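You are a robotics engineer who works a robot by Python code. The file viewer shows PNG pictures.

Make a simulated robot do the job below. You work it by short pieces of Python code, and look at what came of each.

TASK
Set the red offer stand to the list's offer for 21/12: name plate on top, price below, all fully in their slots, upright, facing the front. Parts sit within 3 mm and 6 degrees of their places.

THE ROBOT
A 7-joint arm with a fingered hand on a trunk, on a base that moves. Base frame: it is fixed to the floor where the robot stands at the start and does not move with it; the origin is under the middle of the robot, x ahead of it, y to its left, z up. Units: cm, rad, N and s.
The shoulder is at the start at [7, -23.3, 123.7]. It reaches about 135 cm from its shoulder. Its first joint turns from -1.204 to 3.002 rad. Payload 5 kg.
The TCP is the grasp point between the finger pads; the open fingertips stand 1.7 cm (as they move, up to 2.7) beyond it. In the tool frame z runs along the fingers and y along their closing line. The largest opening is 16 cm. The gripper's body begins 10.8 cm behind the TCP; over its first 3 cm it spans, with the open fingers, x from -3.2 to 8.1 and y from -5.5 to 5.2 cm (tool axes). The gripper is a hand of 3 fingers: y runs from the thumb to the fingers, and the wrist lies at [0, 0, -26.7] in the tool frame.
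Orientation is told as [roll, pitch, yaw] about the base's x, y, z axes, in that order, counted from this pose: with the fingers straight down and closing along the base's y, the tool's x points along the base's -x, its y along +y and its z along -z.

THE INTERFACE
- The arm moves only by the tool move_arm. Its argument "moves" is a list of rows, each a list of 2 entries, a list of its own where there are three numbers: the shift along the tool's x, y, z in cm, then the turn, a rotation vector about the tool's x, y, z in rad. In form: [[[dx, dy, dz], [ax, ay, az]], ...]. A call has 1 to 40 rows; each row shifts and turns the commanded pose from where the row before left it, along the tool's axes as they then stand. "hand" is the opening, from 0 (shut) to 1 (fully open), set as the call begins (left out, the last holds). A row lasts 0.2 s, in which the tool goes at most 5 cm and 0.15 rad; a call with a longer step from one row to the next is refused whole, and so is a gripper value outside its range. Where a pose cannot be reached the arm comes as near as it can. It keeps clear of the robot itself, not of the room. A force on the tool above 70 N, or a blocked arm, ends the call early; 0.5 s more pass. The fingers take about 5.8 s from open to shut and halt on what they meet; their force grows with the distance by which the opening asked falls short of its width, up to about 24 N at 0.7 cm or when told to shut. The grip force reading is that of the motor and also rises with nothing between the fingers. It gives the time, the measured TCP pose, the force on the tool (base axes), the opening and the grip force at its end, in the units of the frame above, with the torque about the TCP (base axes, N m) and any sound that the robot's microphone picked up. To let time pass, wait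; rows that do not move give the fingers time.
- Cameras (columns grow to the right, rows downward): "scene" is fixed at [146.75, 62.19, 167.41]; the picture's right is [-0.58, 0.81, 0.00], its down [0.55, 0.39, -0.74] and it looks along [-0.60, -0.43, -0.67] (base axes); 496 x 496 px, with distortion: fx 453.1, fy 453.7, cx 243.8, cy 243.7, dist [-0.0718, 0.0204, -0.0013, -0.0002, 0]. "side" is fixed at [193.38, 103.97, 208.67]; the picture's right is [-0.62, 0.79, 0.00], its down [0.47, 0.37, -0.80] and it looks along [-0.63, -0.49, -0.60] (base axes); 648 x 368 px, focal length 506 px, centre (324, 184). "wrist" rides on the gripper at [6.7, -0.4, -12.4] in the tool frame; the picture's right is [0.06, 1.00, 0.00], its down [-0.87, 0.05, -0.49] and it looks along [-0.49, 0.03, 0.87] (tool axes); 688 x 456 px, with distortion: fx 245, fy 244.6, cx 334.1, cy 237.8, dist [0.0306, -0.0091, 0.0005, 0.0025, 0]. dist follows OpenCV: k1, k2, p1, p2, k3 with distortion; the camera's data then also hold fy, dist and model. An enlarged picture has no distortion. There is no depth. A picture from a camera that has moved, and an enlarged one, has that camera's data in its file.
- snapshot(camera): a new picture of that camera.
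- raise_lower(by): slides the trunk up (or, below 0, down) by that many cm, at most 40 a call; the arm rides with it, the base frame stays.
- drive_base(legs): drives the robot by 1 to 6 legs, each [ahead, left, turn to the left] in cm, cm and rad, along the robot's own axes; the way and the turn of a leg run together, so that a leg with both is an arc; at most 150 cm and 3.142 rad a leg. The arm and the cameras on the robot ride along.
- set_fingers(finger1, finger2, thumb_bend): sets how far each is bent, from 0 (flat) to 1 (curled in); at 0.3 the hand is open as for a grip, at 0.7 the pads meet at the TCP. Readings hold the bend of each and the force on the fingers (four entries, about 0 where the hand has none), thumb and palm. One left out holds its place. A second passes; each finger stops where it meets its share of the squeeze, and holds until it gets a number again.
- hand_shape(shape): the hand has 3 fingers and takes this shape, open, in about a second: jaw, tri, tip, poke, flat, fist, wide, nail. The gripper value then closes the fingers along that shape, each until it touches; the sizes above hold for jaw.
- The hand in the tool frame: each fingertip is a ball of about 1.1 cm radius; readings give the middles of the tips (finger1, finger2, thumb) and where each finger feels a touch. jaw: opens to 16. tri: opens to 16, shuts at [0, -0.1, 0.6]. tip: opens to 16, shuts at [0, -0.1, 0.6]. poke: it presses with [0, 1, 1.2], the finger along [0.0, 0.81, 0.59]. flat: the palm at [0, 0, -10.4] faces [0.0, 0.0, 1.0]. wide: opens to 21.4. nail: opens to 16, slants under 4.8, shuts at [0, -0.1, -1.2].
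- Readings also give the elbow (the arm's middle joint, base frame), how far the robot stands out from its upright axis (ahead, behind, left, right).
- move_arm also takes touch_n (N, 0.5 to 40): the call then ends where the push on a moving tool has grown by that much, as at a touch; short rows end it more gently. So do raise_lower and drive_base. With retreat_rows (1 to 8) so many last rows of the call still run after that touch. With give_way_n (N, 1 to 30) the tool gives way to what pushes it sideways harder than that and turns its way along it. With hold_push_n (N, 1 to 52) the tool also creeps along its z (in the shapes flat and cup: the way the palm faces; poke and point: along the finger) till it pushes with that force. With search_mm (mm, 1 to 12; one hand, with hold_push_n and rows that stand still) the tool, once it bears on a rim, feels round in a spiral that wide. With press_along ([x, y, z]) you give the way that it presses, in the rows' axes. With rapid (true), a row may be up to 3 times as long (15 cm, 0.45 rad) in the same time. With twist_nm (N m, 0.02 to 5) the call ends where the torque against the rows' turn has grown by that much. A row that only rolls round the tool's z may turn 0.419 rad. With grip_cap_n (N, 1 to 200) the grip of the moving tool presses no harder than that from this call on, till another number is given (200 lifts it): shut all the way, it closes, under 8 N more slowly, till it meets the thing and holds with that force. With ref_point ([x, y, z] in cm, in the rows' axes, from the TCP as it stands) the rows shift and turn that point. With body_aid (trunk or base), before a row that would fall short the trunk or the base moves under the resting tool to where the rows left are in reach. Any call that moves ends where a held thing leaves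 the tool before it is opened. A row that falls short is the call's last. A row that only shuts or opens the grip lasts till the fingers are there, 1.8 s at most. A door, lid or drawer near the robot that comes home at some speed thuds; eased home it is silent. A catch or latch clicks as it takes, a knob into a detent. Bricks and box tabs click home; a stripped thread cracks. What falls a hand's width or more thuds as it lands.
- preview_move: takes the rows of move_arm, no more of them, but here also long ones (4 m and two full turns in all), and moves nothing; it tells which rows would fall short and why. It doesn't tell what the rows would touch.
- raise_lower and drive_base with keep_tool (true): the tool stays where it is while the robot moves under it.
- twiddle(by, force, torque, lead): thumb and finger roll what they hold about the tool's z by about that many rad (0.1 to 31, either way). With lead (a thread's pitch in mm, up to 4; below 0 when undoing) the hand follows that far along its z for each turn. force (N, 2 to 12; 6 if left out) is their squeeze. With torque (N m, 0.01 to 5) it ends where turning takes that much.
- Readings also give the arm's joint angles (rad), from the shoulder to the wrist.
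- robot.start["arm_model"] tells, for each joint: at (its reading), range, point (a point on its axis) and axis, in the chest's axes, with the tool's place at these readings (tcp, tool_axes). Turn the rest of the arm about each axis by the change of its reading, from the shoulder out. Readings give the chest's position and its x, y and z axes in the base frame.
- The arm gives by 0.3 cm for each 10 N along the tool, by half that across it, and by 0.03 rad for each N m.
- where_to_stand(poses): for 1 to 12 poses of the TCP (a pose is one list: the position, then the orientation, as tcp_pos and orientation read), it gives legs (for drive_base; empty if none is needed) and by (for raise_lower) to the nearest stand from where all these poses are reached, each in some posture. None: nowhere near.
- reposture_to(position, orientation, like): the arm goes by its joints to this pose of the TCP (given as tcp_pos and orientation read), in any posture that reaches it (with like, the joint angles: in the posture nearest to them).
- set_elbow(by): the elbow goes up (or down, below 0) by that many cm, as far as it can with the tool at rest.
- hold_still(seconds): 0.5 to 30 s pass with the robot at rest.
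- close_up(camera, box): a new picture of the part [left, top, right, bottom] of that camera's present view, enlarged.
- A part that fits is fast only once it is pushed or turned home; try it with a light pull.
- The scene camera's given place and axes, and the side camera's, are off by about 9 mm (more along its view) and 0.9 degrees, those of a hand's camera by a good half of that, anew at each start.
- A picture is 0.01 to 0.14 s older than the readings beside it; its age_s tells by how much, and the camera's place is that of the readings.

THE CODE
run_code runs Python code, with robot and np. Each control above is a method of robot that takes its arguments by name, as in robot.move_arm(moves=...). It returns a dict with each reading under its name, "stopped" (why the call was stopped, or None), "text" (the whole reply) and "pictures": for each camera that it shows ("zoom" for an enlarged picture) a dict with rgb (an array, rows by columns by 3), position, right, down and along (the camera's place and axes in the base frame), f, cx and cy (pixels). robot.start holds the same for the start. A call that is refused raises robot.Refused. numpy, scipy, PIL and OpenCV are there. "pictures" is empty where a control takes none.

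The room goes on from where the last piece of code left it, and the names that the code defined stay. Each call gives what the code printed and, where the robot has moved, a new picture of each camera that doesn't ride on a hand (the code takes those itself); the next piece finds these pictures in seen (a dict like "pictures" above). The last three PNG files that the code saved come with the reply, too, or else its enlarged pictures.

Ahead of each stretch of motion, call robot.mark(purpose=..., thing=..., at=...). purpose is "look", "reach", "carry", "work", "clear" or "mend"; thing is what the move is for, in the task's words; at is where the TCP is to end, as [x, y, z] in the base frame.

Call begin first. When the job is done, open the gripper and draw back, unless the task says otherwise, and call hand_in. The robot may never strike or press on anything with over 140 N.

Request:
begin()

```text
The code runs in /workdir/runs/start0.
time: 0.0
tcp_pos: [42.81, 32.19, 124.72]
orientation: [0.0, 0.002, 0.002]
wrist_force: [0.3, 0.0, 0.4]
wrist_torque: [0.03, -0.02, -0.04]
opening: 15.99
grip_force: 0.1
shape: jaw
bend: [0.3, 0.3, 0.3]
finger forces: [0.0, 0.0, 0.1, 0.0, 0.0, 0.0]
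fingertips: [[1.49, 9.06, 0.67], [-1.5, 9.01, 0.68], [0.09, -9.22, 0.51]]
joint angles: [2.285, -0.15, -1.417, 1.733, -1.461, 0.695, 1.979]
elbow: [48.16, -11.23, 160.21]
trunk travel left (down, up): [-62.7, 31.3]
robot x, y, heading: [-0.04, -0.27, -0.004]
stands out: [58.5, 28.0, 42.4, 31.2]
chest position: [0.41, -0.02, 123.6]
chest axes: [[1.0, 0.0, -0.0035], [0.0, 1.0, 0.0003], [0.0035, -0.0003, 1.0]]
at 0 s; pictures: scene, side
```

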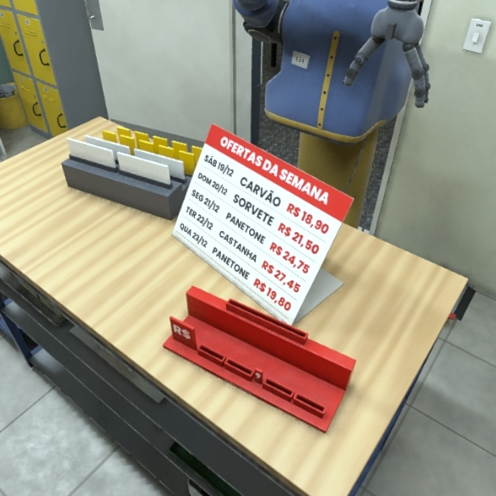

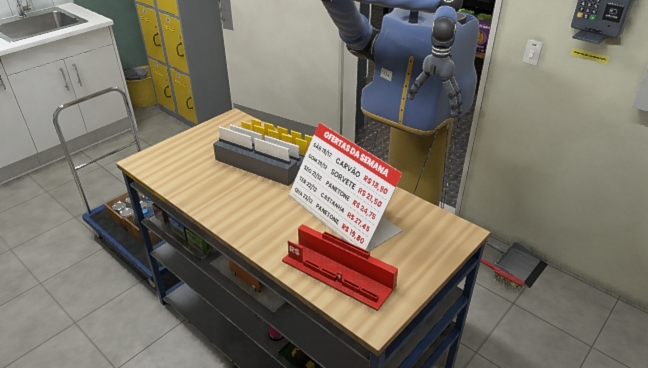

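```python
from PIL import Image
import json
def save(p,name):
    Image.fromarray(p['rgb']).save(name)
print(robot.start.keys())
print(robot.start['arm_model'])
for k,v in robot.start['pictures'].items():
    print(k,{a:b for a,b in v.items() if a!='rgb'})
r=robot.close_up(camera='scene',box=[160,115,370,325]); save(r['pictures']['zoom'],'a.png'); print(r['pictures']['zoom']['rgb'].shape)
r=robot.close_up(camera='scene',box=[50,100,210,230]); save(r['pictures']['zoom'],'b.png')
r=robot.close_up(camera='scene',box=[155,265,365,445]); save(r['pictures']['zoom'],'c.png')
print({a:b for a,b in r['pictures']['zoom'].items() if a!='rgb'})
```

```text
dict_keys(['stopped', 'text', 'time', 'tcp_pos', 'orientation', 'wrist_force', 'wrist_torque', 'opening', 'grip_force', 'shape', 'bend', 'finger forces', 'fingertips', 'joint angles', 'elbow', 'trunk travel left (down, up)', 'robot x, y, heading', 'stands out', 'chest position', 'chest axes', 'pictures', 'arm_model'])
{'at': [2.28464, -0.15027, -1.41668, 1.73276, -1.46049, 0.69464, 1.9792], 'range': [[-1.15192, 2.96706], [-0.40143, 2.56563], [-2.56563, 2.56563], [0.03491, 2.51327], [-1.46608, 1.46608], [-2.00713, 2.00713], [-3.00197, 3.00197]], 'point': [[6.56, -14.49, 0.08], [6.56, -23.29, 0.08], [19.12, -20.76, 11.03], [47.61, -11.18, 36.65], [36.26, 29.84, 35.39], [41.84, 32.24, 28.19], [41.87, 32.24, 22.69]], 'axis': [[0.0, -1.0, 0.0003], [0.6574, -0.0002, -0.7536], [0.7451, 0.1499, 0.6499], [-0.6322, -0.1516, 0.7598], [0.7011, 0.3055, 0.6443], [-0.3975, 0.9176, -0.0027], [0.0061, -0.0003, -1.0]], 'slides': [False, False, False, False, False, False, False], 'tcp': [42.0, 32.23, 1.52], 'tool_axes': [[-1.0, -0.0004, -0.0061], [-0.0004, 1.0, -0.0003], [0.0061, -0.0003, -1.0]]}
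scene {'position': array([146.75,  62.19, 167.41]), 'right': array([-0.5807,  0.8141,  0.    ]), 'down': array([ 0.5466,  0.3899, -0.7411]), 'along': array([-0.6033, -0.4303, -0.6714]), 'f': 453.1, 'cx': 243.8, 'cy': 243.7, 'fy': 453.7, 'dist': array([-0.0718,  0.0204, -0.0013, -0.0002,  0.    ]), 'model': 'radial', 'age_s': 0.095}
wrist {'position': array([ 36.24,  31.74, 137.26]), 'right': array([-0.0632,  0.998 ,  0.0019]), 'down': array([0.87  , 0.0542, 0.4901]), 'along': array([ 0.489 ,  0.0326, -0.8717]), 'f': 245.0, 'cx': 334.1, 'cy': 237.8, 'fy': 244.6, 'dist': array([ 0.0306, -0.0091,  0.0005,  0.0025,  0.    ]), 'model': 'radial', 'age_s': 0.027}
side {'position': array([193.38, 103.97, 208.67]), 'right': array([-0.6178,  0.7863,  0.    ]), 'down': array([ 0.4719,  0.3707, -0.7999]), 'along': array([-0.629 , -0.4942, -0.6001]), 'f': 505.5, 'cx': 324.0, 'cy': 184.0, 'age_s': 0.07}
(496, 496, 3)
{'position': array([146.75,  62.19, 167.41]), 'right': array([-0.5807,  0.8141,  0.    ]), 'down': array([ 0.5466,  0.3899, -0.7411]), 'along': array([-0.6033, -0.4303, -0.6714]), 'f': 1050.0, 'cx': 209.2, 'cy': -14.6, 'age_s': 0.095}
at 0 s; pictures: a.png, b.png, c.png
```

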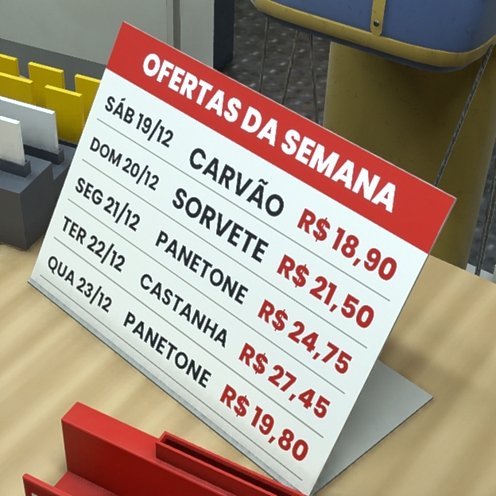

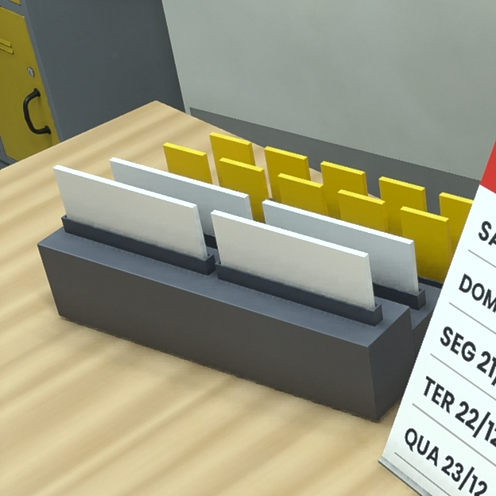

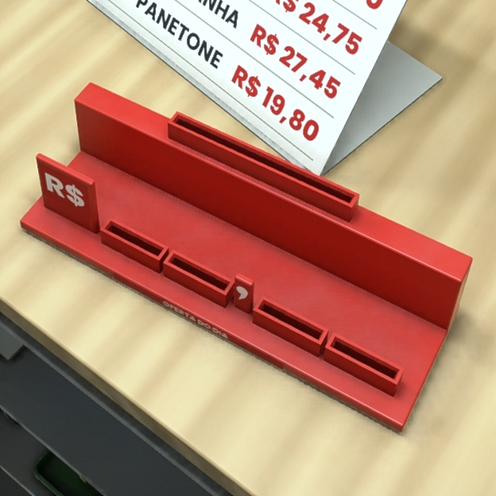

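```python
r=robot.snapshot(camera='wrist'); save(r['pictures']['wrist'],'a.png'); W0=r['pictures']['wrist']
r=robot.close_up(camera='side',box=[205,105,325,195]); save(r['pictures']['zoom'],'b.png'); print(r['pictures']['zoom']['rgb'].shape)
r=robot.close_up(camera='side',box=[275,215,405,315]); save(r['pictures']['zoom'],'c.png')
```

```text
(368, 648, 3)
at 0 s; pictures: a.png, b.png, c.png
```

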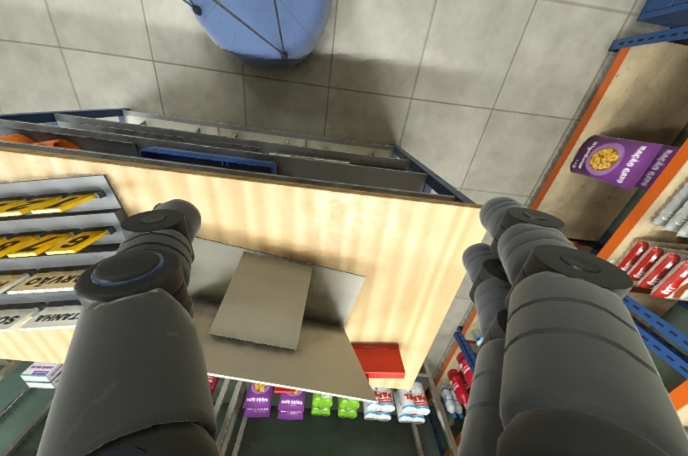

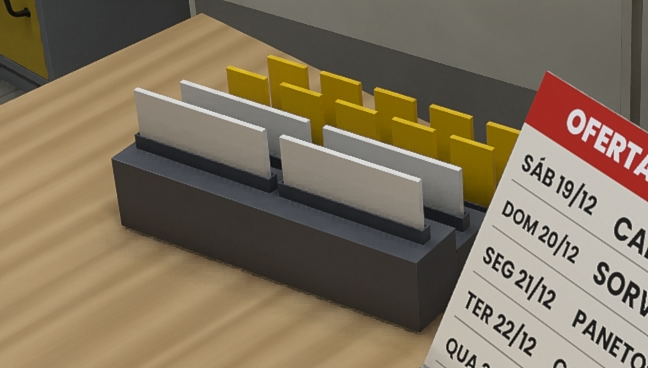

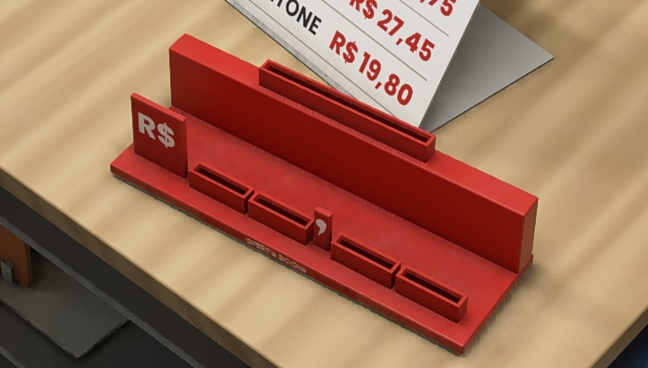

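```python
r=robot.close_up(camera='wrist',box=[0,165,150,345]); Z=r['pictures']['zoom']; Image.fromarray(Z['rgb'][::-1,::-1]).resize((1376,912),Image.LANCZOS).save('a.png'); print({a:b for a,b in Z.items() if a!='rgb'})
WZ0=Z
```

```text
{'position': array([ 36.24,  31.74, 137.26]), 'right': array([-0.0632,  0.998 ,  0.0019]), 'down': array([0.87  , 0.0542, 0.4901]), 'along': array([ 0.489 ,  0.0326, -0.8717]), 'f': 622.8, 'cx': 920.3, 'cy': 183.4, 'age_s': 0.027}
at 0 s; pictures: a.png
```

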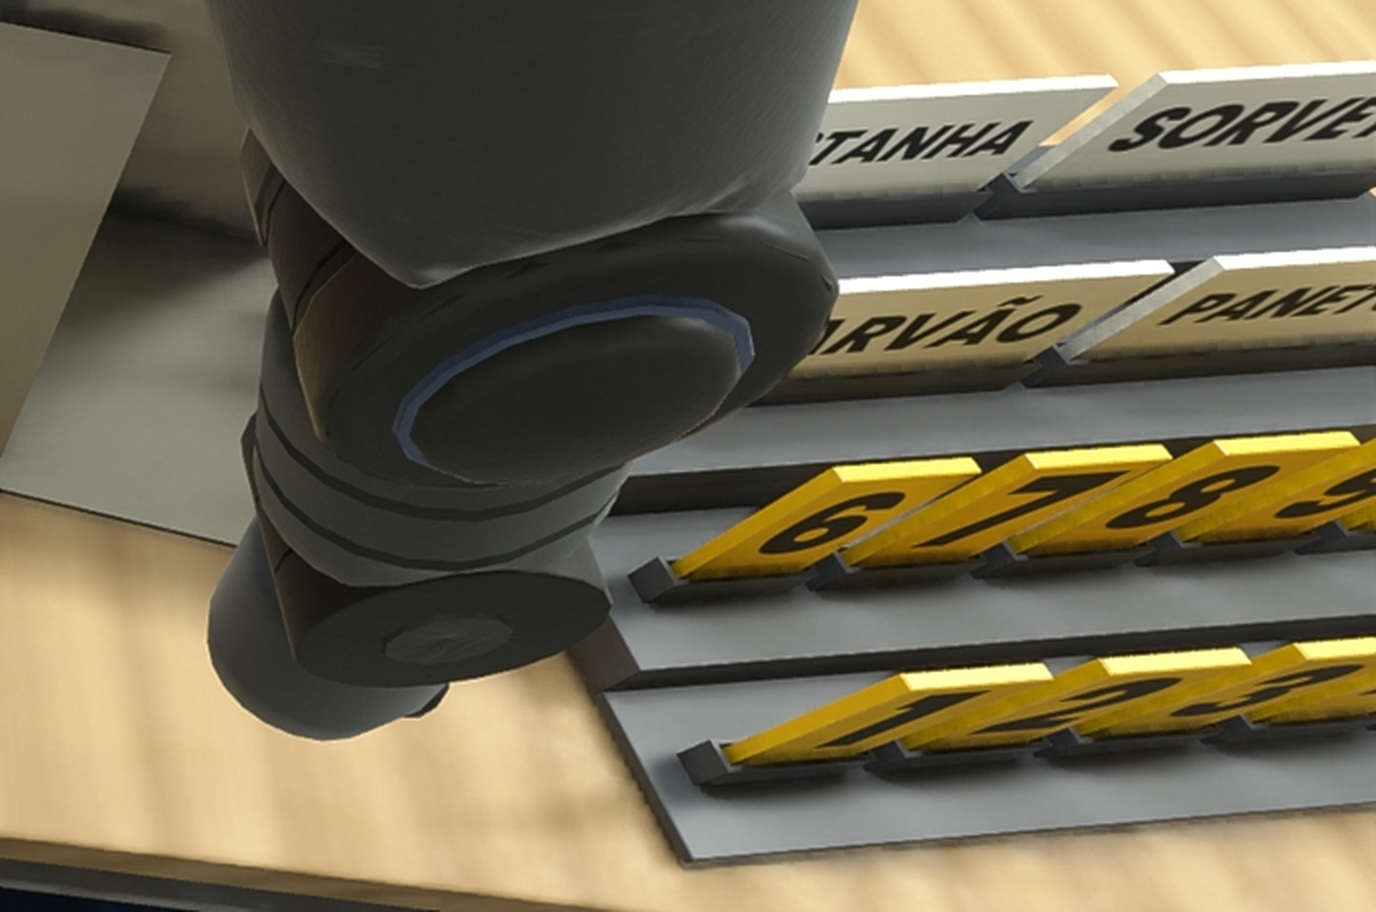

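```python
import cv2
from PIL import ImageDraw
def ray(p,u,v):
    fy=p.get('fy',p['f'])
    if 'dist' in p and p['dist'] is not None:
        K=np.array([[p['f'],0,p['cx']],[0,fy,p['cy']],[0,0,1]])
        x,y=cv2.undistortPoints(np.array([[[u,v]]],float),K,np.array(p['dist']))[0,0]
    else:
        x,y=(u-p['cx'])/p['f'],(v-p['cy'])/fy
    d=x*np.array(p['right'])+y*np.array(p['down'])+np.array(p['along'])
    return np.array(p['position'],float),d/np.linalg.norm(d)
def tri(*rays):
    A=np.zeros((3,3));b=np.zeros(3)
    for o,d in rays:
        M=np.eye(3)-np.outer(d,d);A+=M;b+=M@o
    x=np.linalg.solve(A,b)
    return x,[float(np.linalg.norm(np.cross(x-o,d))) for o,d in rays]
def onz(p,u,v,z):
    o,d=ray(p,u,v);return o+d*(z-o[2])/d[2]
def mosaic(cam,box,zoom=6):
    # undistorted mosaic of enlarged pictures
    base=robot.snapshot(camera=cam)['pictures'][cam]
    H,W=base['rgb'].shape[:2]
    bw,bh=W/zoom,H/zoom
    l,t,rr,b=box
    nx=max(1,int(np.ceil((rr-l-bw)/(bw*0.8)))+1); ny=max(1,int(np.ceil((b-t-bh)/(bh*0.8)))+1)
    F=base['f']*zoom
    cs=[]
    for u,v in [(l,t),(rr,t),(l,b),(rr,b)]:
        o,d=ray(base,u,v); cs.append([d@base['right']/(d@base['along']),d@base['down']/(d@base['along'])])
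    cs=np.array(cs);x0,y0=cs.min(0);x1,y1=cs.max(0)
    w,h=int((x1-x0)*F),int((y1-y0)*F);cx,cy=-x0*F,-y0*F
    acc=np.zeros((h,w,3));wt=np.zeros((h,w))
    for x in np.linspace(l,max(l,rr-bw),nx):
        for y in np.linspace(t,max(t,b-bh),ny):
            z=robot.close_up(camera=cam,box=[float(x),float(y),float(min(W,x+bw)),float(min(H,y+bh))])['pictures']['zoom']
            s=F/z['f'];M=np.array([[s,0,cx-s*z['cx']],[0,s,cy-s*z['cy']]])
            hh,ww=z['rgb'].shape[:2]
            m=np.minimum.outer(np.minimum(np.arange(hh),np.arange(hh)[::-1]),np.minimum(np.arange(ww),np.arange(ww)[::-1])).astype(np.float32)
            m=np.clip(m-1,0,30)
            m=cv2.warpAffine(m,M,(w,h)); acc+=cv2.warpAffine(z['rgb'].astype(np.float32),M,(w,h),flags=cv2.INTER_CUBIC)*m[...,None];wt+=m
    out={k:z[k] for k in ['position','right','down','along']}
    out.update(f=F,cx=cx,cy=cy,rgb=np.clip(acc/np.maximum(wt,1e-6)[...,None],0,255).astype(np.uint8))
    return out
SR=mosaic('scene',[55,110,215,228]); save(SR,'a.png')
SS=mosaic('scene',[158,278,362,438]); save(SS,'b.png')
print(SR['rgb'].shape,SS['rgb'].shape)
```

```text
(719, 979, 3) (981, 1246, 3)
at 0 s; pictures: a.png, b.png
```

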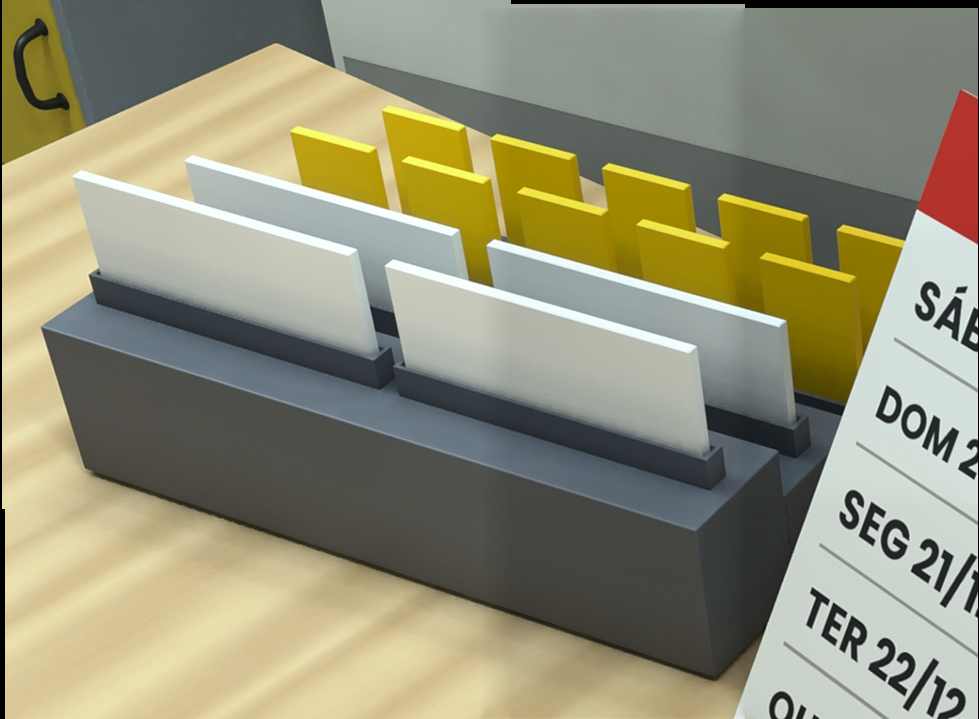

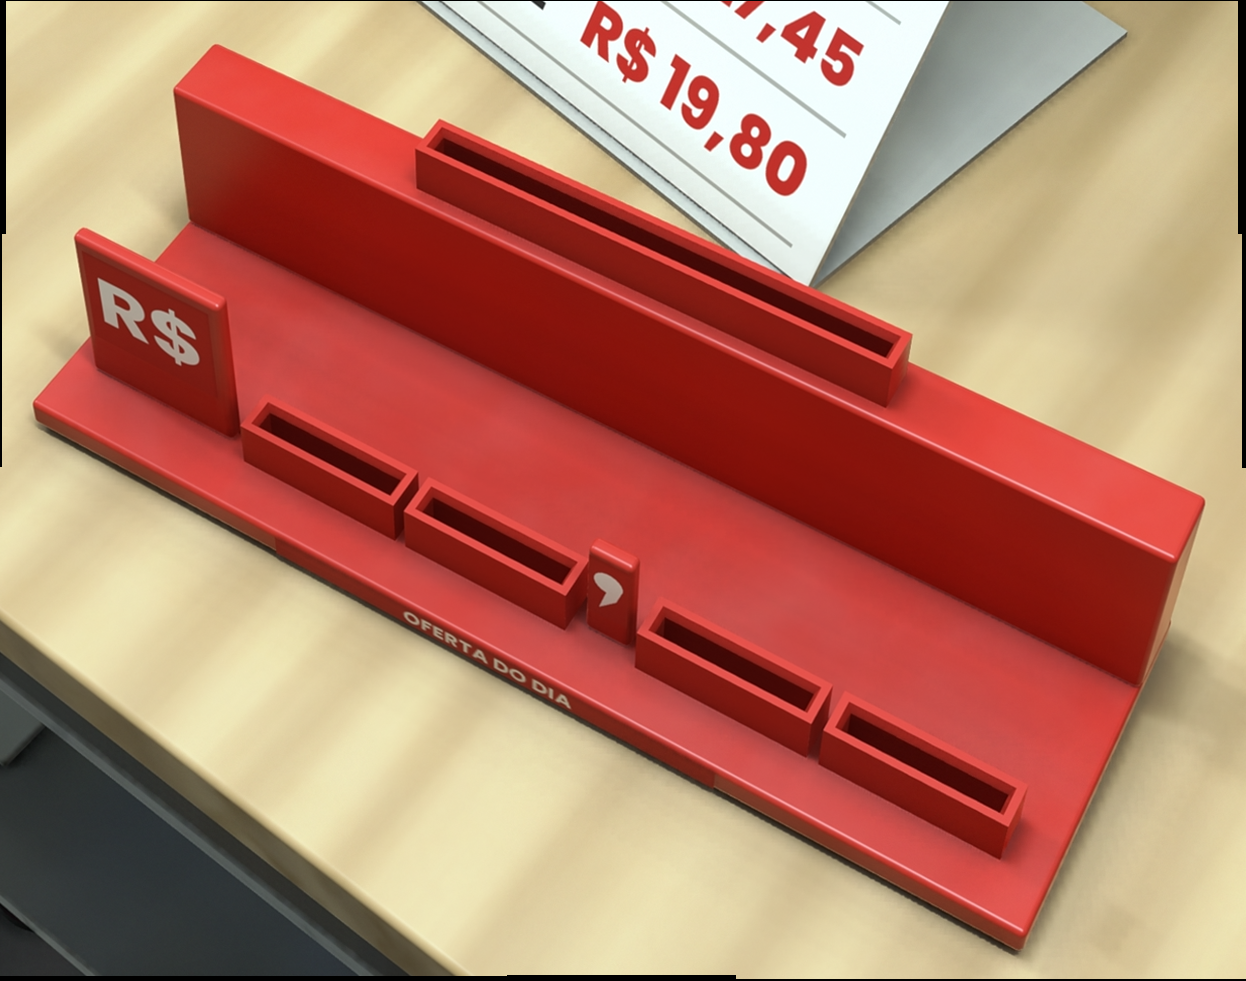

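```python
DR=mosaic('side',[205,108,325,192]); save(DR,'a.png')
DS=mosaic('side',[275,215,405,315]); save(DS,'b.png')
WA=mosaic('wrist',[0,130,500,420],zoom=2.5); save(WA,'c.png')
print(DR['rgb'].shape,DS['rgb'].shape,WA['rgb'].shape)
```

```text
(504, 719, 3) (600, 779, 3) (714, 1232, 3)
at 0 s; pictures: a.png, b.png, c.png
```

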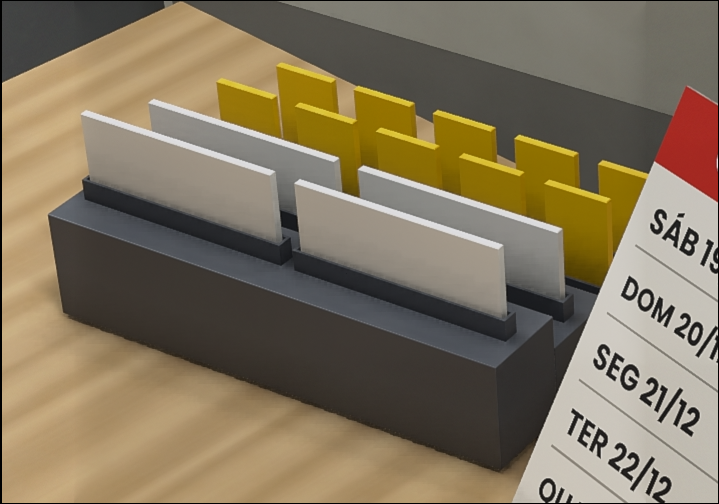

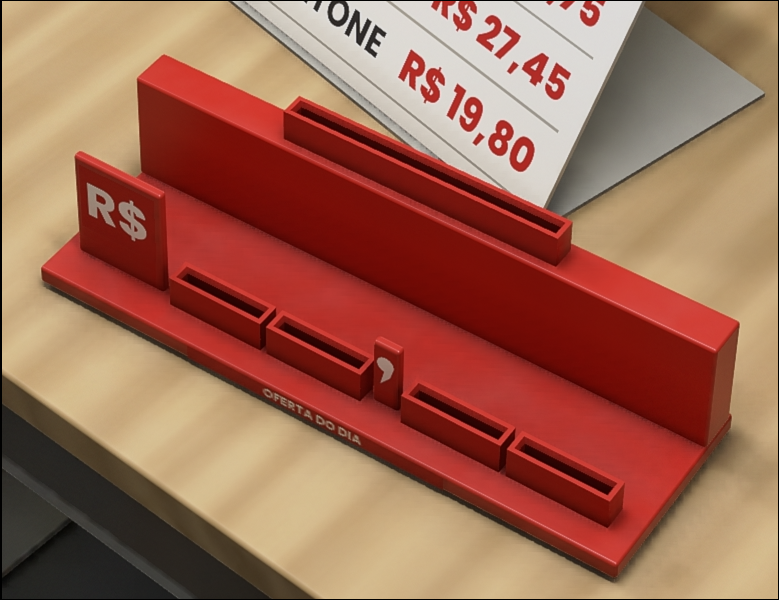

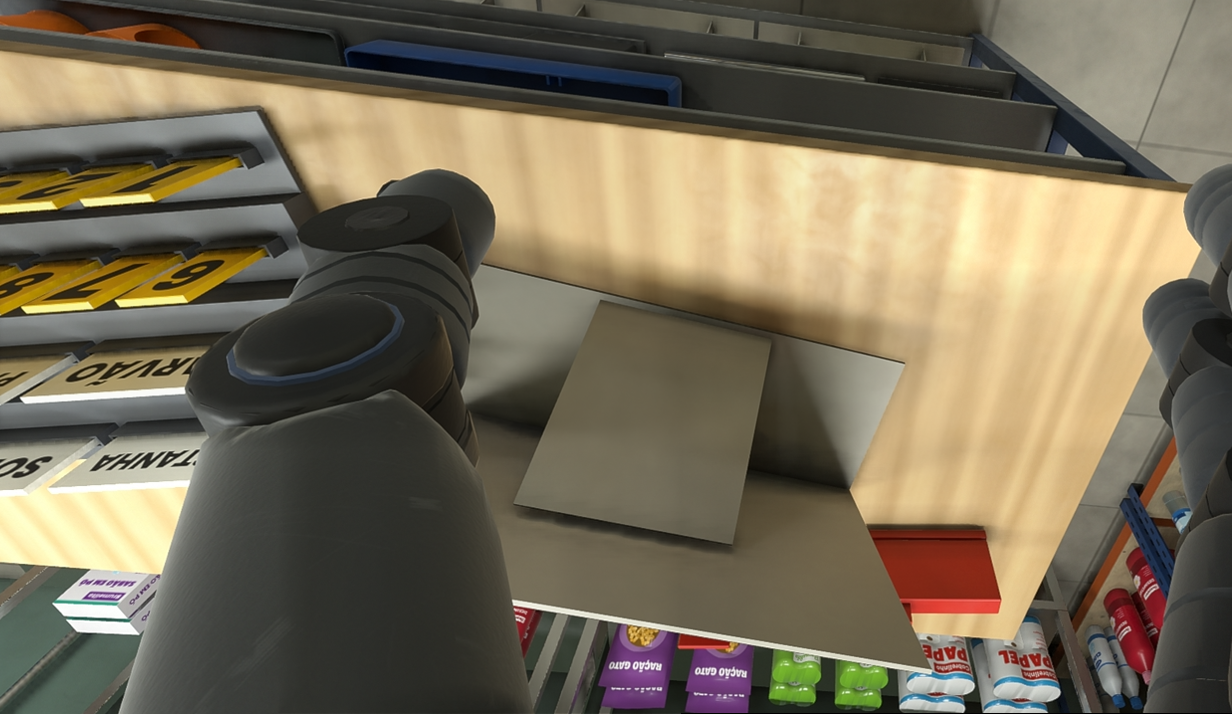

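```python
np.set_printoptions(precision=2,suppress=True,linewidth=160)
S0=robot.start['pictures']['scene'];D0=robot.start['pictures']['side']
pts={'listbase':[(SS,1127,33),(DS,765,94),(WA,905,362)],
'wallback':[(SS,1204,499),(DS,739,322),(WA,1001,600)],
'wallfront':[(SS,1174,559),(DS,716,350),(WA,998,612)],
'6a':[(SR,766,254),(DR,550,180),(WA,115,301)],
'6b':[(SR,852,282),(DR,608,203),(WA,186,302)],
'1a':[(SR,843,226),(DR,603,161),(WA,80,199)],
'cast':[(SR,386,267),(DR,295,184),(WA,52,492)],
'carv':[(SR,487,247),(DR,358,171),(WA,25,403)],
'listtop':[(S0,354,198),(D0,402,174),(WA,927,670)],
'listfoot':[(SS,812,287),(DS,547,212),(WA,851,488)],
'tabcorner':[(S0,468,279),(D0,490,232),(WA,1200,194)],
}
for k,v in pts.items():
    print(k,*tri(*[ray(*a) for a in v]), tri(ray(*v[0]),ray(*v[2]))[0])
```

```text
listbase [73.31 41.77 89.17] [2.5461609155379135, 2.3982002488066114, 0.3233506643282151] [73.88 40.7  89.34]
wallback [97.25 54.13 97.89] [2.1173622433779125, 2.0905289221912504, 0.35812793977719753] [97.69 53.17 98.14]
wallfront [99.54 54.26 97.81] [2.107729792718449, 2.043778446293513, 0.35138298630912473] [99.99 53.33 98.05]
6a [ 62.99 -16.59 100.16] [2.8787687430050126, 3.1265039560965038, 0.5791225210293937] [ 63.97 -19.41  99.26]
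6b [ 62.71 -11.61 100.17] [2.787320160122252, 3.0864939981915676, 0.5690556668094086] [ 63.69 -14.18  99.37]
1a [ 56.14 -17.74  98.  ] [2.9519997281701182, 3.1914141930290314, 0.5402967705260991] [ 56.9  -20.75  96.94]
cast [ 78.53 -24.84 104.21] [2.7705927802289447, 2.9290425922728462, 0.6272528565546147] [ 79.81 -27.59 103.54]
carv [ 71.84 -25.9  101.64] [2.8447967258784987, 3.0278080272874073, 0.649754263708888] [ 72.97 -28.85 100.85]
listtop [ 76.88  40.91 115.68] [2.232345749805094, 2.4494892537898494, 0.3907046145187391] [ 77.57  39.86 115.97]
listfoot [90.79 38.   89.92] [2.567053558483689, 2.527987553886378, 0.13460112704684724] [91.91 37.02 89.53]
tabcorner [53.99 65.64 88.17] [2.280272870197673, 2.687567822331125, 0.7218077497185877] [54.52 63.99 88.94]
at 0 s; pictures: none, as the robot has not moved
```

```python
SH0=mosaic('scene',[330,0,445,120]); save(SH0,'a.png')
DH0=mosaic('side',[385,10,495,130]); save(DH0,'b.png')
WR0=mosaic('wrist',[0,165,140,340],zoom=5); save(WR0,'c.png')
from scipy.spatial.transform import Rotation as Rot
R0=np.diag([-1.,1,-1])
def toolR(o): return Rot.from_euler('xyz',o).as_matrix()@R0
def proj(p,X):
    X=np.atleast_2d(X)-p['position'];z=X@p['along'];x=X@p['right']/z;y=X@p['down']/z
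    if p.get('dist') is not None:
        k1,k2,p1,p2,k3=p['dist'];r2=x*x+y*y;s=1+k1*r2+k2*r2*r2
        x,y=x*s+2*p1*x*y+p2*(r2+2*x*x),y*s+p1*(r2+2*y*y)+2*p2*x*y
    return np.c_[p['f']*x+p['cx'],p.get('fy',p['f'])*y+p['cy']]
st=robot.start
tips=np.array(st['tcp_pos'])+np.array(st['fingertips'])@toolR(st['orientation']).T
print(tips);print(proj(SH0,tips));print(proj(DH0,tips));print(proj(WA,tips),proj(W0,tips))
```

```text
[[ 41.3   41.25 124.05]
 [ 44.29  41.2  124.04]
 [ 42.74  22.97 124.21]]
[[659.58 604.41]
 [632.34 632.74]
 [191.41 499.9 ]]
[[396.96 576.81]
 [372.49 596.2 ]
 [114.38 495.28]]
[[1217.63  199.28]
 [1171.96  306.14]
 [ 431.47  213.59]] [[493.29 210.87]
 [474.35 254.1 ]
 [175.31 216.8 ]]
at 0 s; pictures: a.png, b.png, c.png
```

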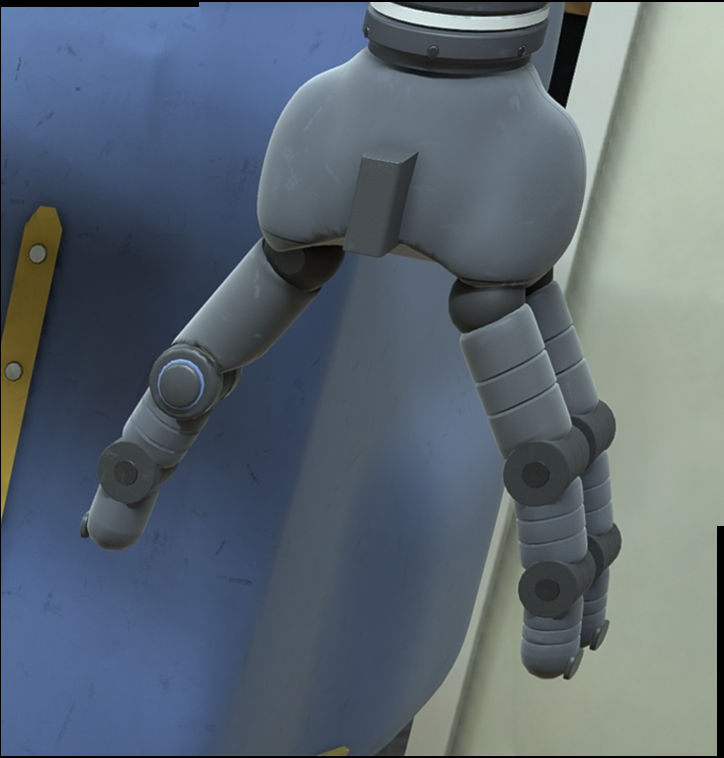

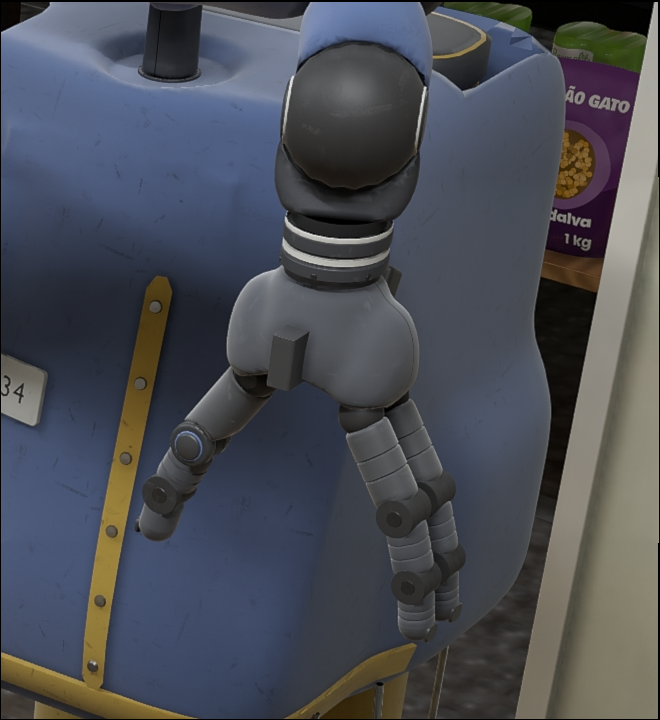

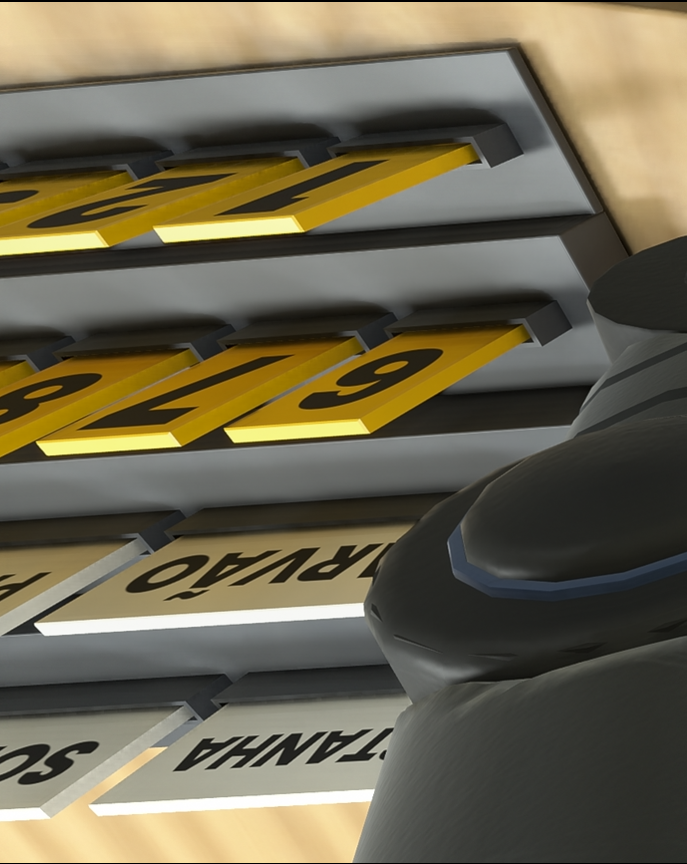

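```python
from scipy.optimize import least_squares
PAR=dict(T=89.5,rx=66,ry=-28,ryaw=0.13,P=7.0,t=0.6,wd=5.0,pd=6.5,wn=16,pn=18,z0=8.5,z1=11,z2=12,z3=14.5,Lr=37,h0=1,h1=3.5,h2=6,h3=8.5,
 rso=1.4,rsd=5.8,rsn=16.8,rhs=1.5,
 sx=98,sy=35,syaw=0.05,L=38,tw=2.4,hw=8,hb=1,hs=1.6,so=1.4,si=0.8,sn=16.8,sd=5.8,ad=7,b1=-8,b2=-2,b3=6,b4=13,ab1=10,bw=0)
for c in ['scene','side','wrist']:
    for i in range(6): PAR[f'{c}{i}']=0.0
for p,c in [(SR,'scene'),(SS,'scene'),(SH0,'scene'),(S0,'scene'),(DR,'side'),(DS,'side'),(DH0,'side'),(D0,'side'),(WA,'wrist'),(WR0,'wrist'),(W0,'wrist')]: p['cam']=c
def cor(p,q=None):
    q=q or PAR;c=p['cam'];e=np.array([q[f'{c}{i}'] for i in range(6)])
    R=np.c_[p['right'],p['down'],p['along']]
    pos=p['position']+R@e[:3];R=R@Rot.from_rotvec(e[3:]*0.01).as_matrix()
    if 'pose' in p and p['pose']+'0' in q:
        e=np.array([q[f"{p['pose']}{i}"] for i in range(6)]);dR=Rot.from_rotvec(e[3:]*0.01).as_matrix()
        pos=pos+e[:3];R=dR@R
    o=dict(p);o.update(position=pos,right=R[:,0],down=R[:,1],along=R[:,2]);return o
def Rz(a): return np.array([[np.cos(a),-np.sin(a),0],[np.sin(a),np.cos(a),0],[0,0,1]])
def rack(q,v): return np.array(v)@Rz(q['ryaw']).T+[q['rx'],q['ry'],q['T']]
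def stand(q,v): return np.array(v)@Rz(q['syaw']).T+[q['sx'],q['sy'],q['T']]
PL={**{c:(0,2-i) for i,c in enumerate('12345')},**{c:(1,2-i) for i,c in enumerate('67890')},'CAR':(2,.5),'PAN':(2,-.5),'CAS':(3,.5),'SOR':(3,-.5)}
def pc(n,sa,sb):
    r,k=PL[n]
    return lambda q: rack(q,[(r-1.5)*q['P']+sa*q['t']/2,(k*q['pd']+sb*q['wd']/2) if r<2 else (k*q['pn']+sb*q['wn']/2),q[f'z{r}']])
def sl(i,sa,sb,top=1):
    if i==0: return lambda q: stand(q,[sa*q['so']/2,sb*q['sn']/2,q['hw']+top*q['hs']])
    return lambda q: stand(q,[q['ad']+sa*q['so']/2,q[f'b{i}']+sb*q['sd']/2,q['hb']+top*q['hs']])
OBS=[]
def add(p,f,u,v,s=1.5): OBS.append((p,f,np.array([u,v],float),s))
for n,a,b in [('SOR',(73,177),(358,249)),('CAS',(386,267),(696,345)),('PAN',(185,162),(459,229)),('CAR',(487,247),(787,320)),('0',(291,132),(377,146)),('9',(401,162),(491,176)),('8',(517,193),(608,208)),('7',(637,226),(730,241)),('6',(760,260),(857,275)),('5',(383,112),(466,124)),('4',(491,140),(577,153)),('3',(602,170),(691,183)),('2',(718,200),(809,214))]:
    add(SR,pc(n,1,-1),*a);add(SR,pc(n,-1,1),*b)
for n,a,b in [('SOR',(81,114),(276,170)),('CAS',(295,184),(503,243)),('PAN',(149,103),(340,156)),('CAR',(358,171),(563,227)),('0',(217,82),(278,94)),('7',(459,158),(524,171)),('6',(545,184),(611,198)),('5',(277,67),(336,78)),('2',(515,139),(579,152))]:
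    add(DR,pc(n,1,-1),*a);add(DR,pc(n,-1,1),*b)
for n,sa,sb,u,v in [('1',-1,-1,153,227),('1',1,1,304,231),('6',-1,-1,224,428),('6',1,1,370,433),('7',-1,-1,36,441),('7',1,1,181,446),('2',1,1,108,246),('CAR',-1,-1,34,623),('CAS',-1,-1,89,805),('SOR',1,1,49,818)]:
    add(WR0,pc(n,sa,sb),u,v)
rb=lambda a,sb,h:(lambda q: rack(q,[a*q['P'],sb*q['Lr']/2,q[h] if h else 0]))
add(SR,rb(2,-1,'h3'),41,327,3);add(SR,rb(2,1,'h3'),696,531,3);add(SR,rb(1,1,'h3'),779,453,3);add(SR,rb(2,1,None),714,680,4);add(SR,rb(2,-1,None),85,468,4)
add(DR,rb(2,-1,'h3'),48,214,3);add(DR,rb(2,1,'h3'),496,367,3);add(DR,rb(1,1,'h3'),553,319,3);add(DR,rb(2,1,None),501,471,4);add(DR,rb(2,-1,None),64,313,4)
add(WR0,rb(-2,1,'h0'),508,48,4);add(WR0,rb(-1,1,'h1'),560,235,4);add(WR0,rb(-1,1,'h0'),595,214,4)
for i,c in enumerate([[(416,150),(440,120),(912,335),(890,369),(887,406)],[(241,428),(267,396),(418,469),(394,505),(395,540)],[(405,512),(429,477),(589,557),(567,594),(566,628)],[(637,634),(659,598),(832,684),(811,723),(807,757)],[(823,730),(843,692),(1026,785),(1008,825),(1001,858)]]):
    for (sa,sb,tp),uv in zip([(1,-1,1),(-1,-1,1),(-1,1,1),(1,1,1),(1,1,0)],c): add(SS,sl(i,sa,sb,tp),*uv)
for i,c in [(0,[(284,112),(300,96),(572,219),(557,238)]),(1,[(170,283),(188,263),(275,308),(260,325)]),(4,[(507,451),(522,432),(624,481),(610,501)])]:
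    for (sa,sb),uv in zip([(1,-1),(-1,-1),(-1,1),(1,1)],c): add(DS,sl(i,sa,sb),*uv)
wl=lambda sa,sb,h:(lambda q: stand(q,[sa*q['tw']/2,q['bw']+sb*q['L']/2,q[h]]))
for p,c in [(SS,[(173,90),(215,42),(1206,499),(1174,560),(1139,685),(190,220)]),(DS,[(137,78),(164,53),(740,322),(716,350),(706,445),(141,172)])]:
    for a,uv in zip([(1,-1,'hw'),(-1,-1,'hw'),(-1,1,'hw'),(1,1,'hw'),(1,1,'hb'),(1,-1,'hb')],c): add(p,wl(*a),*uv,3)
add(WA,wl(-1,1,'hw'),1001,600,2);add(WA,wl(1,1,'hw'),998,613,2)
bs=lambda sb,h:(lambda q: stand(q,[q['ab1'],q['bw']+sb*q['L']/2,q['hb']*h]))
add(SS,bs(-1,1),32,403,3);add(SS,bs(1,1),1024,934,3);add(SS,bs(1,0),1020,953,4);add(DS,bs(-1,1),41,267,3);add(DS,bs(1,1),617,564,3)
for p,c in [(SH0,[(576,623),(547,653),(114,524)]),(DH0,[(441,604),(416,623),(155,525)])]:
    for X,uv in zip(tips,c): add(p,(lambda q,X=X:X),*uv,4)
FREE={'lb':[(SS,1127,33),(DS,765,94),(WA,905,362)],'lt':[(S0,354,198),(D0,402,174),(WA,927,670)],'lt2':[(SR,961,89),(DR,686,86)]}
for k,v in FREE.items():
    X=tri(*[ray(*a) for a in v])[0] if k!='lt2' else np.array([70,5,116.])
    for i in range(3): PAR[k+'_%d'%i]=X[i]
    for p,u,w in v: add(p,(lambda q,k=k:np.array([q[k+'_%d'%i] for i in range(3)])),u,w,2)
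P00=dict(PAR)
def prior(q):
    r=[]
    for c,sp,sr in [('scene',0.9,1.5),('side',0.9,1.5),('wrist',0.4,0.8)]:
        r+=[q[f'{c}0']/sp,q[f'{c}1']/sp,q[f'{c}2']/(1.5*sp)]+[q[f'{c}{i}']/sr for i in (3,4,5)]
    r+=[(q[k]-P00[k])/20 for k in P00]
    r.append((q['lt_2']-q['lt2_2'])/0.2)
    return r
def ptres(q):
    cc={};r=[]
    for p,f,uv,s in OBS:
        if id(p) not in cc: cc[id(p)]=cor(p,q)
        r+=list((proj(cc[id(p)],f(q))[0]-uv)/s)
    return r
keys=list(PAR)
so=least_squares(lambda x:np.r_[ptres(dict(zip(keys,x))),prior(dict(zip(keys,x)))],[PAR[k] for k in keys],loss='soft_l1')
PAR=dict(zip(keys,so.x));sd=np.sqrt(np.diag(np.linalg.inv(so.jac.T@so.jac)))
print(', '.join(f'{k}={PAR[k]:.3f}±{s:.2f}' for k,s in zip(keys,sd)));print(np.std(ptres(PAR)),np.abs(ptres(PAR)).max())
```

```text
T=90.293±0.38, rx=67.783±0.45, ry=-27.585±0.49, ryaw=0.146±0.00, P=6.809±0.04, t=0.688±0.04, wd=4.904±0.05, pd=7.009±0.05, wn=15.924±0.12, pn=18.038±0.13, z0=8.977±0.16, z1=10.982±0.16, z2=12.476±0.16, z3=14.979±0.16, Lr=37.013±0.27, h0=0.456±0.23, h1=2.425±0.26, h2=6.000±20.00, h3=8.142±0.17, rso=1.400±20.00, rsd=5.800±20.00, rsn=16.800±20.00, rhs=1.500±20.00, sx=99.209±0.39, sy=35.856±0.29, syaw=0.070±0.00, L=35.858±0.23, tw=2.435±0.10, hw=8.300±0.22, hb=1.202±0.21, hs=1.927±0.05, so=1.453±0.03, si=0.800±20.00, sn=16.851±0.11, sd=5.870±0.04, ad=7.801±0.08, b1=-7.494±0.07, b2=-1.205±0.05, b3=7.193±0.06, b4=13.476±0.09, ab1=10.275±0.11, bw=0.006±0.05, scene0=0.848±0.52, scene1=-0.324±0.40, scene2=-0.361±0.58, scene3=0.451±0.31, scene4=1.511±0.37, scene5=0.977±0.35, side0=-0.451±0.79, side1=-0.434±0.60, side2=-0.057±0.95, side3=0.647±0.30, side4=-1.117±0.39, side5=-0.181±0.35, wrist0=-0.153±0.21, wrist1=-0.006±0.36, wrist2=-0.033±0.25, wrist3=-0.146±0.43, wrist4=-0.437±0.36, wrist5=-0.254±0.48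, lb_0=72.954±0.37, lb_1=41.370±0.20, lb_2=90.183±0.35, lt_0=76.283±0.49, lt_1=40.379±0.26, lt_2=116.472±0.30, lt2_0=67.414±0.56, lt2_1=-0.435±0.47, lt2_2=116.483±0.35
0.5233055613292268 2.805461421419371
at 0 s; pictures: none, as the robot has not moved
```

```python
T=PAR['T']
print('table',onz(cor(S0),468,279,T),onz(cor(SR),276,43,T),onz(cor(D0),377,353,T),onz(cor(D0),117,163,T))
print('base front',[onz(cor(W0),270,60,z) for z in (0,10,20,30)])
print('dustpan',onz(cor(D0),480,265,2),onz(cor(D0),530,288,0),onz(cor(D0),515,245,3))
print('shelf',onz(cor(W0),535,205,10),onz(cor(W0),615,50,10))
q=PAR
def pcen(n,q=None):
    q=q or PAR
    return (pc(n,1,1)(q)+pc(n,-1,-1)(q))/2
def scen(i,q=None):
    q=q or PAR
    return (sl(i,1,1)(q)+sl(i,-1,-1)(q))/2
poses=[]
for n in ['PAN','2','4','7','5']:
    c=pcen(n);print(n,c);poses.append([c[0],c[1],c[2]-1.2,0,0,q['ryaw']-np.pi/2])
for i in range(5):
    c=scen(i);print(i,c);poses.append([c[0],c[1],c[2]+4,0,0,q['syaw']+np.pi/2])
poses=[[float(a) for a in p] for p in poses]
print(robot.where_to_stand(poses=poses)['text'])
```

```text
table [54.78 65.67 90.29] [ 46.69 -71.48  90.29] [120.01  62.22  90.29] [111.05 -74.88  90.29]
base front [array([23.08,  1.09,  0.  ]), array([24.04,  3.31, 10.  ]), array([25.  ,  5.53, 20.  ]), array([25.96,  7.76, 30.  ])]
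dustpan [-18.73  44.82   2.  ] [-21.5   72.89  -0.  ] [-45.62  54.16   3.  ]
shelf [ 80.35 143.02  10.  ] [ 12.85 143.6   10.  ]
PAN [ 72.46 -36.01 102.77]
2 [ 56.66 -22.13  99.27]
4 [ 58.69 -36.    99.27]
7 [ 63.4  -21.14 101.27]
5 [ 59.71 -42.94  99.27]
0 [ 99.21  35.86 100.52]
1 [107.51  28.92  93.42]
2 [107.07  35.2   93.42]
3 [106.49  43.58  93.42]
4 [106.05  49.84  93.42]
legs: [[22.5, 37.5, 0.0]]
by: 0.0
at 0 s; pictures: scene, side
```

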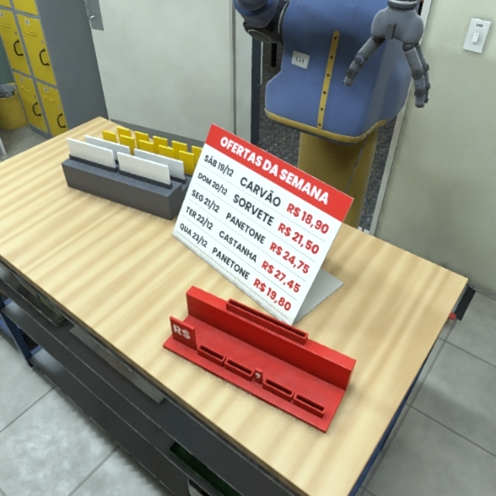

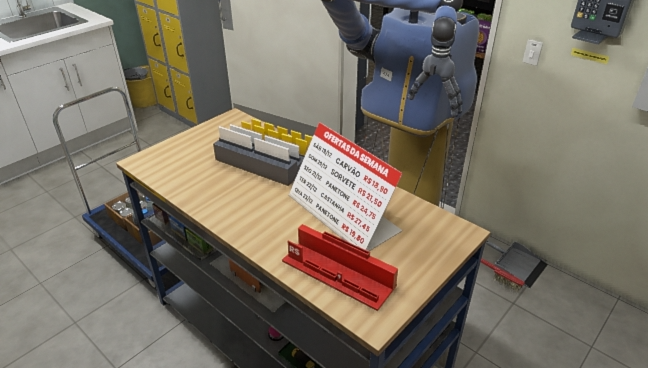

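```python
AM=robot.start['arm_model'];AT=np.array(AM['at']);RG=np.array(AM['range']);PT=np.array(AM['point']);AX=np.array(AM['axis']);AX/=np.linalg.norm(AX,axis=1)[:,None]
def fk(j,pts=False):
    R=np.eye(3);t=np.zeros(3);P=[]
    for i in range(7):
        P.append(R@PT[i]+t)
        Ri=cv2.Rodrigues(AX[i]*(j[i]-AT[i]))[0]
        t=t+R@(PT[i]-Ri@PT[i]);R=R@Ri
    p=R@np.array(AM['tcp'])+t;Rt=R@np.array(AM['tool_axes']).T
    return (p,Rt,np.array(P)) if pts else (p,Rt)
MID=RG.mean(1);HALF=(RG[:,1]-RG[:,0])/2
def ik(p,R,j0,w=0.3):
    def f(j):
        a,b=fk(j);return np.r_[(a-p),50*cv2.Rodrigues(b@R.T)[0].ravel(),w*((j-MID)/HALF)**4]
    s=least_squares(f,np.clip(j0,RG[:,0]+1e-3,RG[:,1]-1e-3),bounds=(RG[:,0],RG[:,1]),max_nfev=150)
    return s.x,np.linalg.norm(s.fun[:6])
for ch in [(22.5,37.5,123.6),(17,48,123.6),(17,48,135),(17,48,145),(15,42,140)]:
    print(ch)
    for p in [poses[i] for i in (0,1,4,5,6,9)]:
        j,e=ik(np.array(p[:3])-ch,toolR(p[3:]),AT)
        print('  ',np.array(p[:3]),j,round(e,2),fk(j,True)[2][3]+ch)
```

```text
(22.5, 37.5, 123.6)
   [ 72.46 -36.01 101.57] [ 2.52  1.36 -2.57  1.72 -1.47  0.17  1.71] 12.75 [ 39.58 -40.28 133.13]
   [ 56.66 -22.13  98.07] [ 2.56  1.35 -2.57  2.41 -1.47  0.12  2.39] 17.14 [ 39.58 -40.14 133.91]
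   [ 59.71 -42.94  98.07] [ 0.32  2.19 -0.78  1.96 -1.    0.4   1.59] 0.0 [ 21.91 -33.17 153.23]
   [ 99.21  35.86 104.52] [ 2.17  0.29 -2.13  1.71 -1.13  0.52 -0.26] 0.0 [ 75.21   1.47 153.29]
   [107.51  28.92  97.42] [ 2.04  0.33 -2.17  1.53 -1.15  0.46 -0.47] 0.0 [ 78.38  -0.83 146.28]
   [106.05  49.84  97.42] [ 2.01  0.02 -2.12  1.37 -1.13  0.54 -0.29] 0.0 [ 80.72  16.27 145.94]
(17, 48, 123.6)
   [ 72.46 -36.01 101.57] [ 2.47  1.32 -2.57  1.39 -1.47  0.22  1.4 ] 8.81 [ 35.84 -29.2  134.25]
   [ 56.66 -22.13  98.07] [ 2.48  1.46 -2.57  1.94 -1.47  0.07  1.86] 18.35 [ 31.06 -30.9  128.24]
   [ 59.71 -42.94  98.07] [ 0.07  2.14 -0.66  1.65 -0.95  0.52  1.46] 0.0 [ 24.48 -23.79 152.25]
   [ 99.21  35.86 104.52] [ 2.16  0.39 -2.2   1.62 -1.17  0.53 -0.47] 0.0 [ 68.8    6.39 151.74]
   [107.51  28.92  97.42] [ 2.02  0.4  -2.22  1.39 -1.19  0.49 -0.69] 0.0 [ 72.27   5.73 144.56]
   [106.05  49.84  97.42] [ 2.    0.13 -2.17  1.32 -1.15  0.54 -0.46] 0.0 [ 75.48  20.61 145.05]
(17, 48, 135)
   [ 72.46 -36.01 101.57] [ 2.45  1.44 -2.57  1.48 -1.47  0.11  1.42] 2.07 [ 31.85 -30.73 140.26]
   [ 56.66 -22.13  98.07] [ 0.19  2.05 -0.71  2.12 -0.92  0.16  1.81] 0.0 [ 21.82 -26.37 158.68]
   [ 59.71 -42.94  98.07] [ 0.01  2.01 -0.68  1.64 -0.88  0.4   1.48] 0.0 [ 26.14 -27.12 156.9 ]
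   [ 99.21  35.86 104.52] [ 1.99  0.41 -2.15  1.63 -1.15  0.36 -0.46] 0.0 [ 72.45   4.98 154.83]
   [107.51  28.92  97.42] [ 1.84  0.42 -2.15  1.37 -1.17  0.34 -0.7 ] 0.0 [ 74.66   4.59 147.43]
   [106.05  49.84  97.42] [ 1.83  0.14 -2.12  1.3  -1.14  0.39 -0.48] 0.0 [ 78.19  19.85 147.75]
(17, 48, 145)
   [ 72.46 -36.01 101.57] [ 1.66  1.51 -1.84  1.49 -1.4   0.02  1.41] 0.0 [ 30.74 -31.12 144.78]
   [ 56.66 -22.13  98.07] [ 0.11  1.9  -0.74  2.07 -0.88  0.02  1.78] 0.0 [ 24.46 -29.24 161.14]
   [ 59.71 -42.94  98.07] [-0.03  1.86 -0.67  1.58 -0.88  0.28  1.44] 0.0 [ 26.83 -29.8  158.78]
   [ 99.21  35.86 104.52] [ 1.83  0.43 -2.11  1.6  -1.14  0.23 -0.48] 0.0 [ 74.77   4.5  156.82]
   [107.51  28.92  97.42] [ 1.68  0.42 -2.08  1.3  -1.15  0.22 -0.74] 0.0 [ 75.95   4.57 149.41]
   [106.05  49.84  97.42] [ 1.68  0.14 -2.08  1.23 -1.14  0.26 -0.52] 0.0 [ 79.49  19.99 149.43]
(15, 42, 140)
   [ 72.46 -36.01 101.57] [ 2.01  1.48 -2.11  1.61 -1.47  0.04  1.55] 0.01 [ 30.07 -36.91 141.94]
   [ 56.66 -22.13  98.07] [-0.02  1.98 -0.54  2.18 -0.89  0.05  1.94] 0.0 [ 25.16 -33.64 160.48]
   [ 59.71 -42.94  98.07] [-0.07  1.97 -0.6   1.73 -0.85  0.29  1.59] 0.0 [ 25.97 -33.94 159.53]
   [ 99.21  35.86 104.52] [ 1.9   0.31 -2.12  1.53 -1.14  0.33 -0.44] 0.0 [ 73.72   4.47 155.76]
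   [107.51  28.92  97.42] [ 1.75  0.32 -2.12  1.25 -1.16  0.32 -0.69] 0.0 [ 75.35   4.18 148.13]
   [106.05  49.84  97.42] [ 1.73  0.02 -2.11  1.12 -1.15  0.38 -0.51] 0.0 [ 77.34  20.58 147.46]
at 0 s; pictures: none, as the robot has not moved
```

```python
def rows_between(wps):
    out=[]
    for (p0,Ra),(p1,Rb) in zip(wps[:-1],wps[1:]):
        out.append([[float(a) for a in Ra.T@(np.array(p1)-p0)],[float(a) for a in Rot.from_matrix(Ra.T@Rb).as_rotvec()]])
    return out
Y=lambda a:toolR([0,0,a])
yr=q['ryaw']-np.pi/2;ys=q['syaw']+np.pi/2
for off in [(17,45,22),(15,45,25),(17,40,15)]:
    off=np.array(off,float)
    w=[(np.array(st['tcp_pos'])+off,toolR(st['orientation']))]
    for n,i in [('PAN',0),('2',1),('5',4)]:
        a=pcen(n);b=scen(i)
        w+=[(a+[0,0,12],Y(yr)),(a+[0,0,-1.5],Y(yr)),(a+[0,0,15],Y(yr)),(np.array([98,-10,116.]),Y(0.1)),(b+[0,0,16],Y(ys)),(b+[0,0,3],Y(ys)),(b+[0,0,16],Y(ys)),(np.array([98,-10,116.]),Y(0.1))]
    r=robot.preview_move(moves=rows_between(w));print(off,r['text'],[k for k in r])
```

```text
Traceback (most recent call last):
  File "code11", line 15, in <module>
    r=robot.preview_move(moves=rows_between(w));print(off,r['text'],[k for k in r])
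Refused: row 12 goes too far
at 0 s; pictures: scene, side
```

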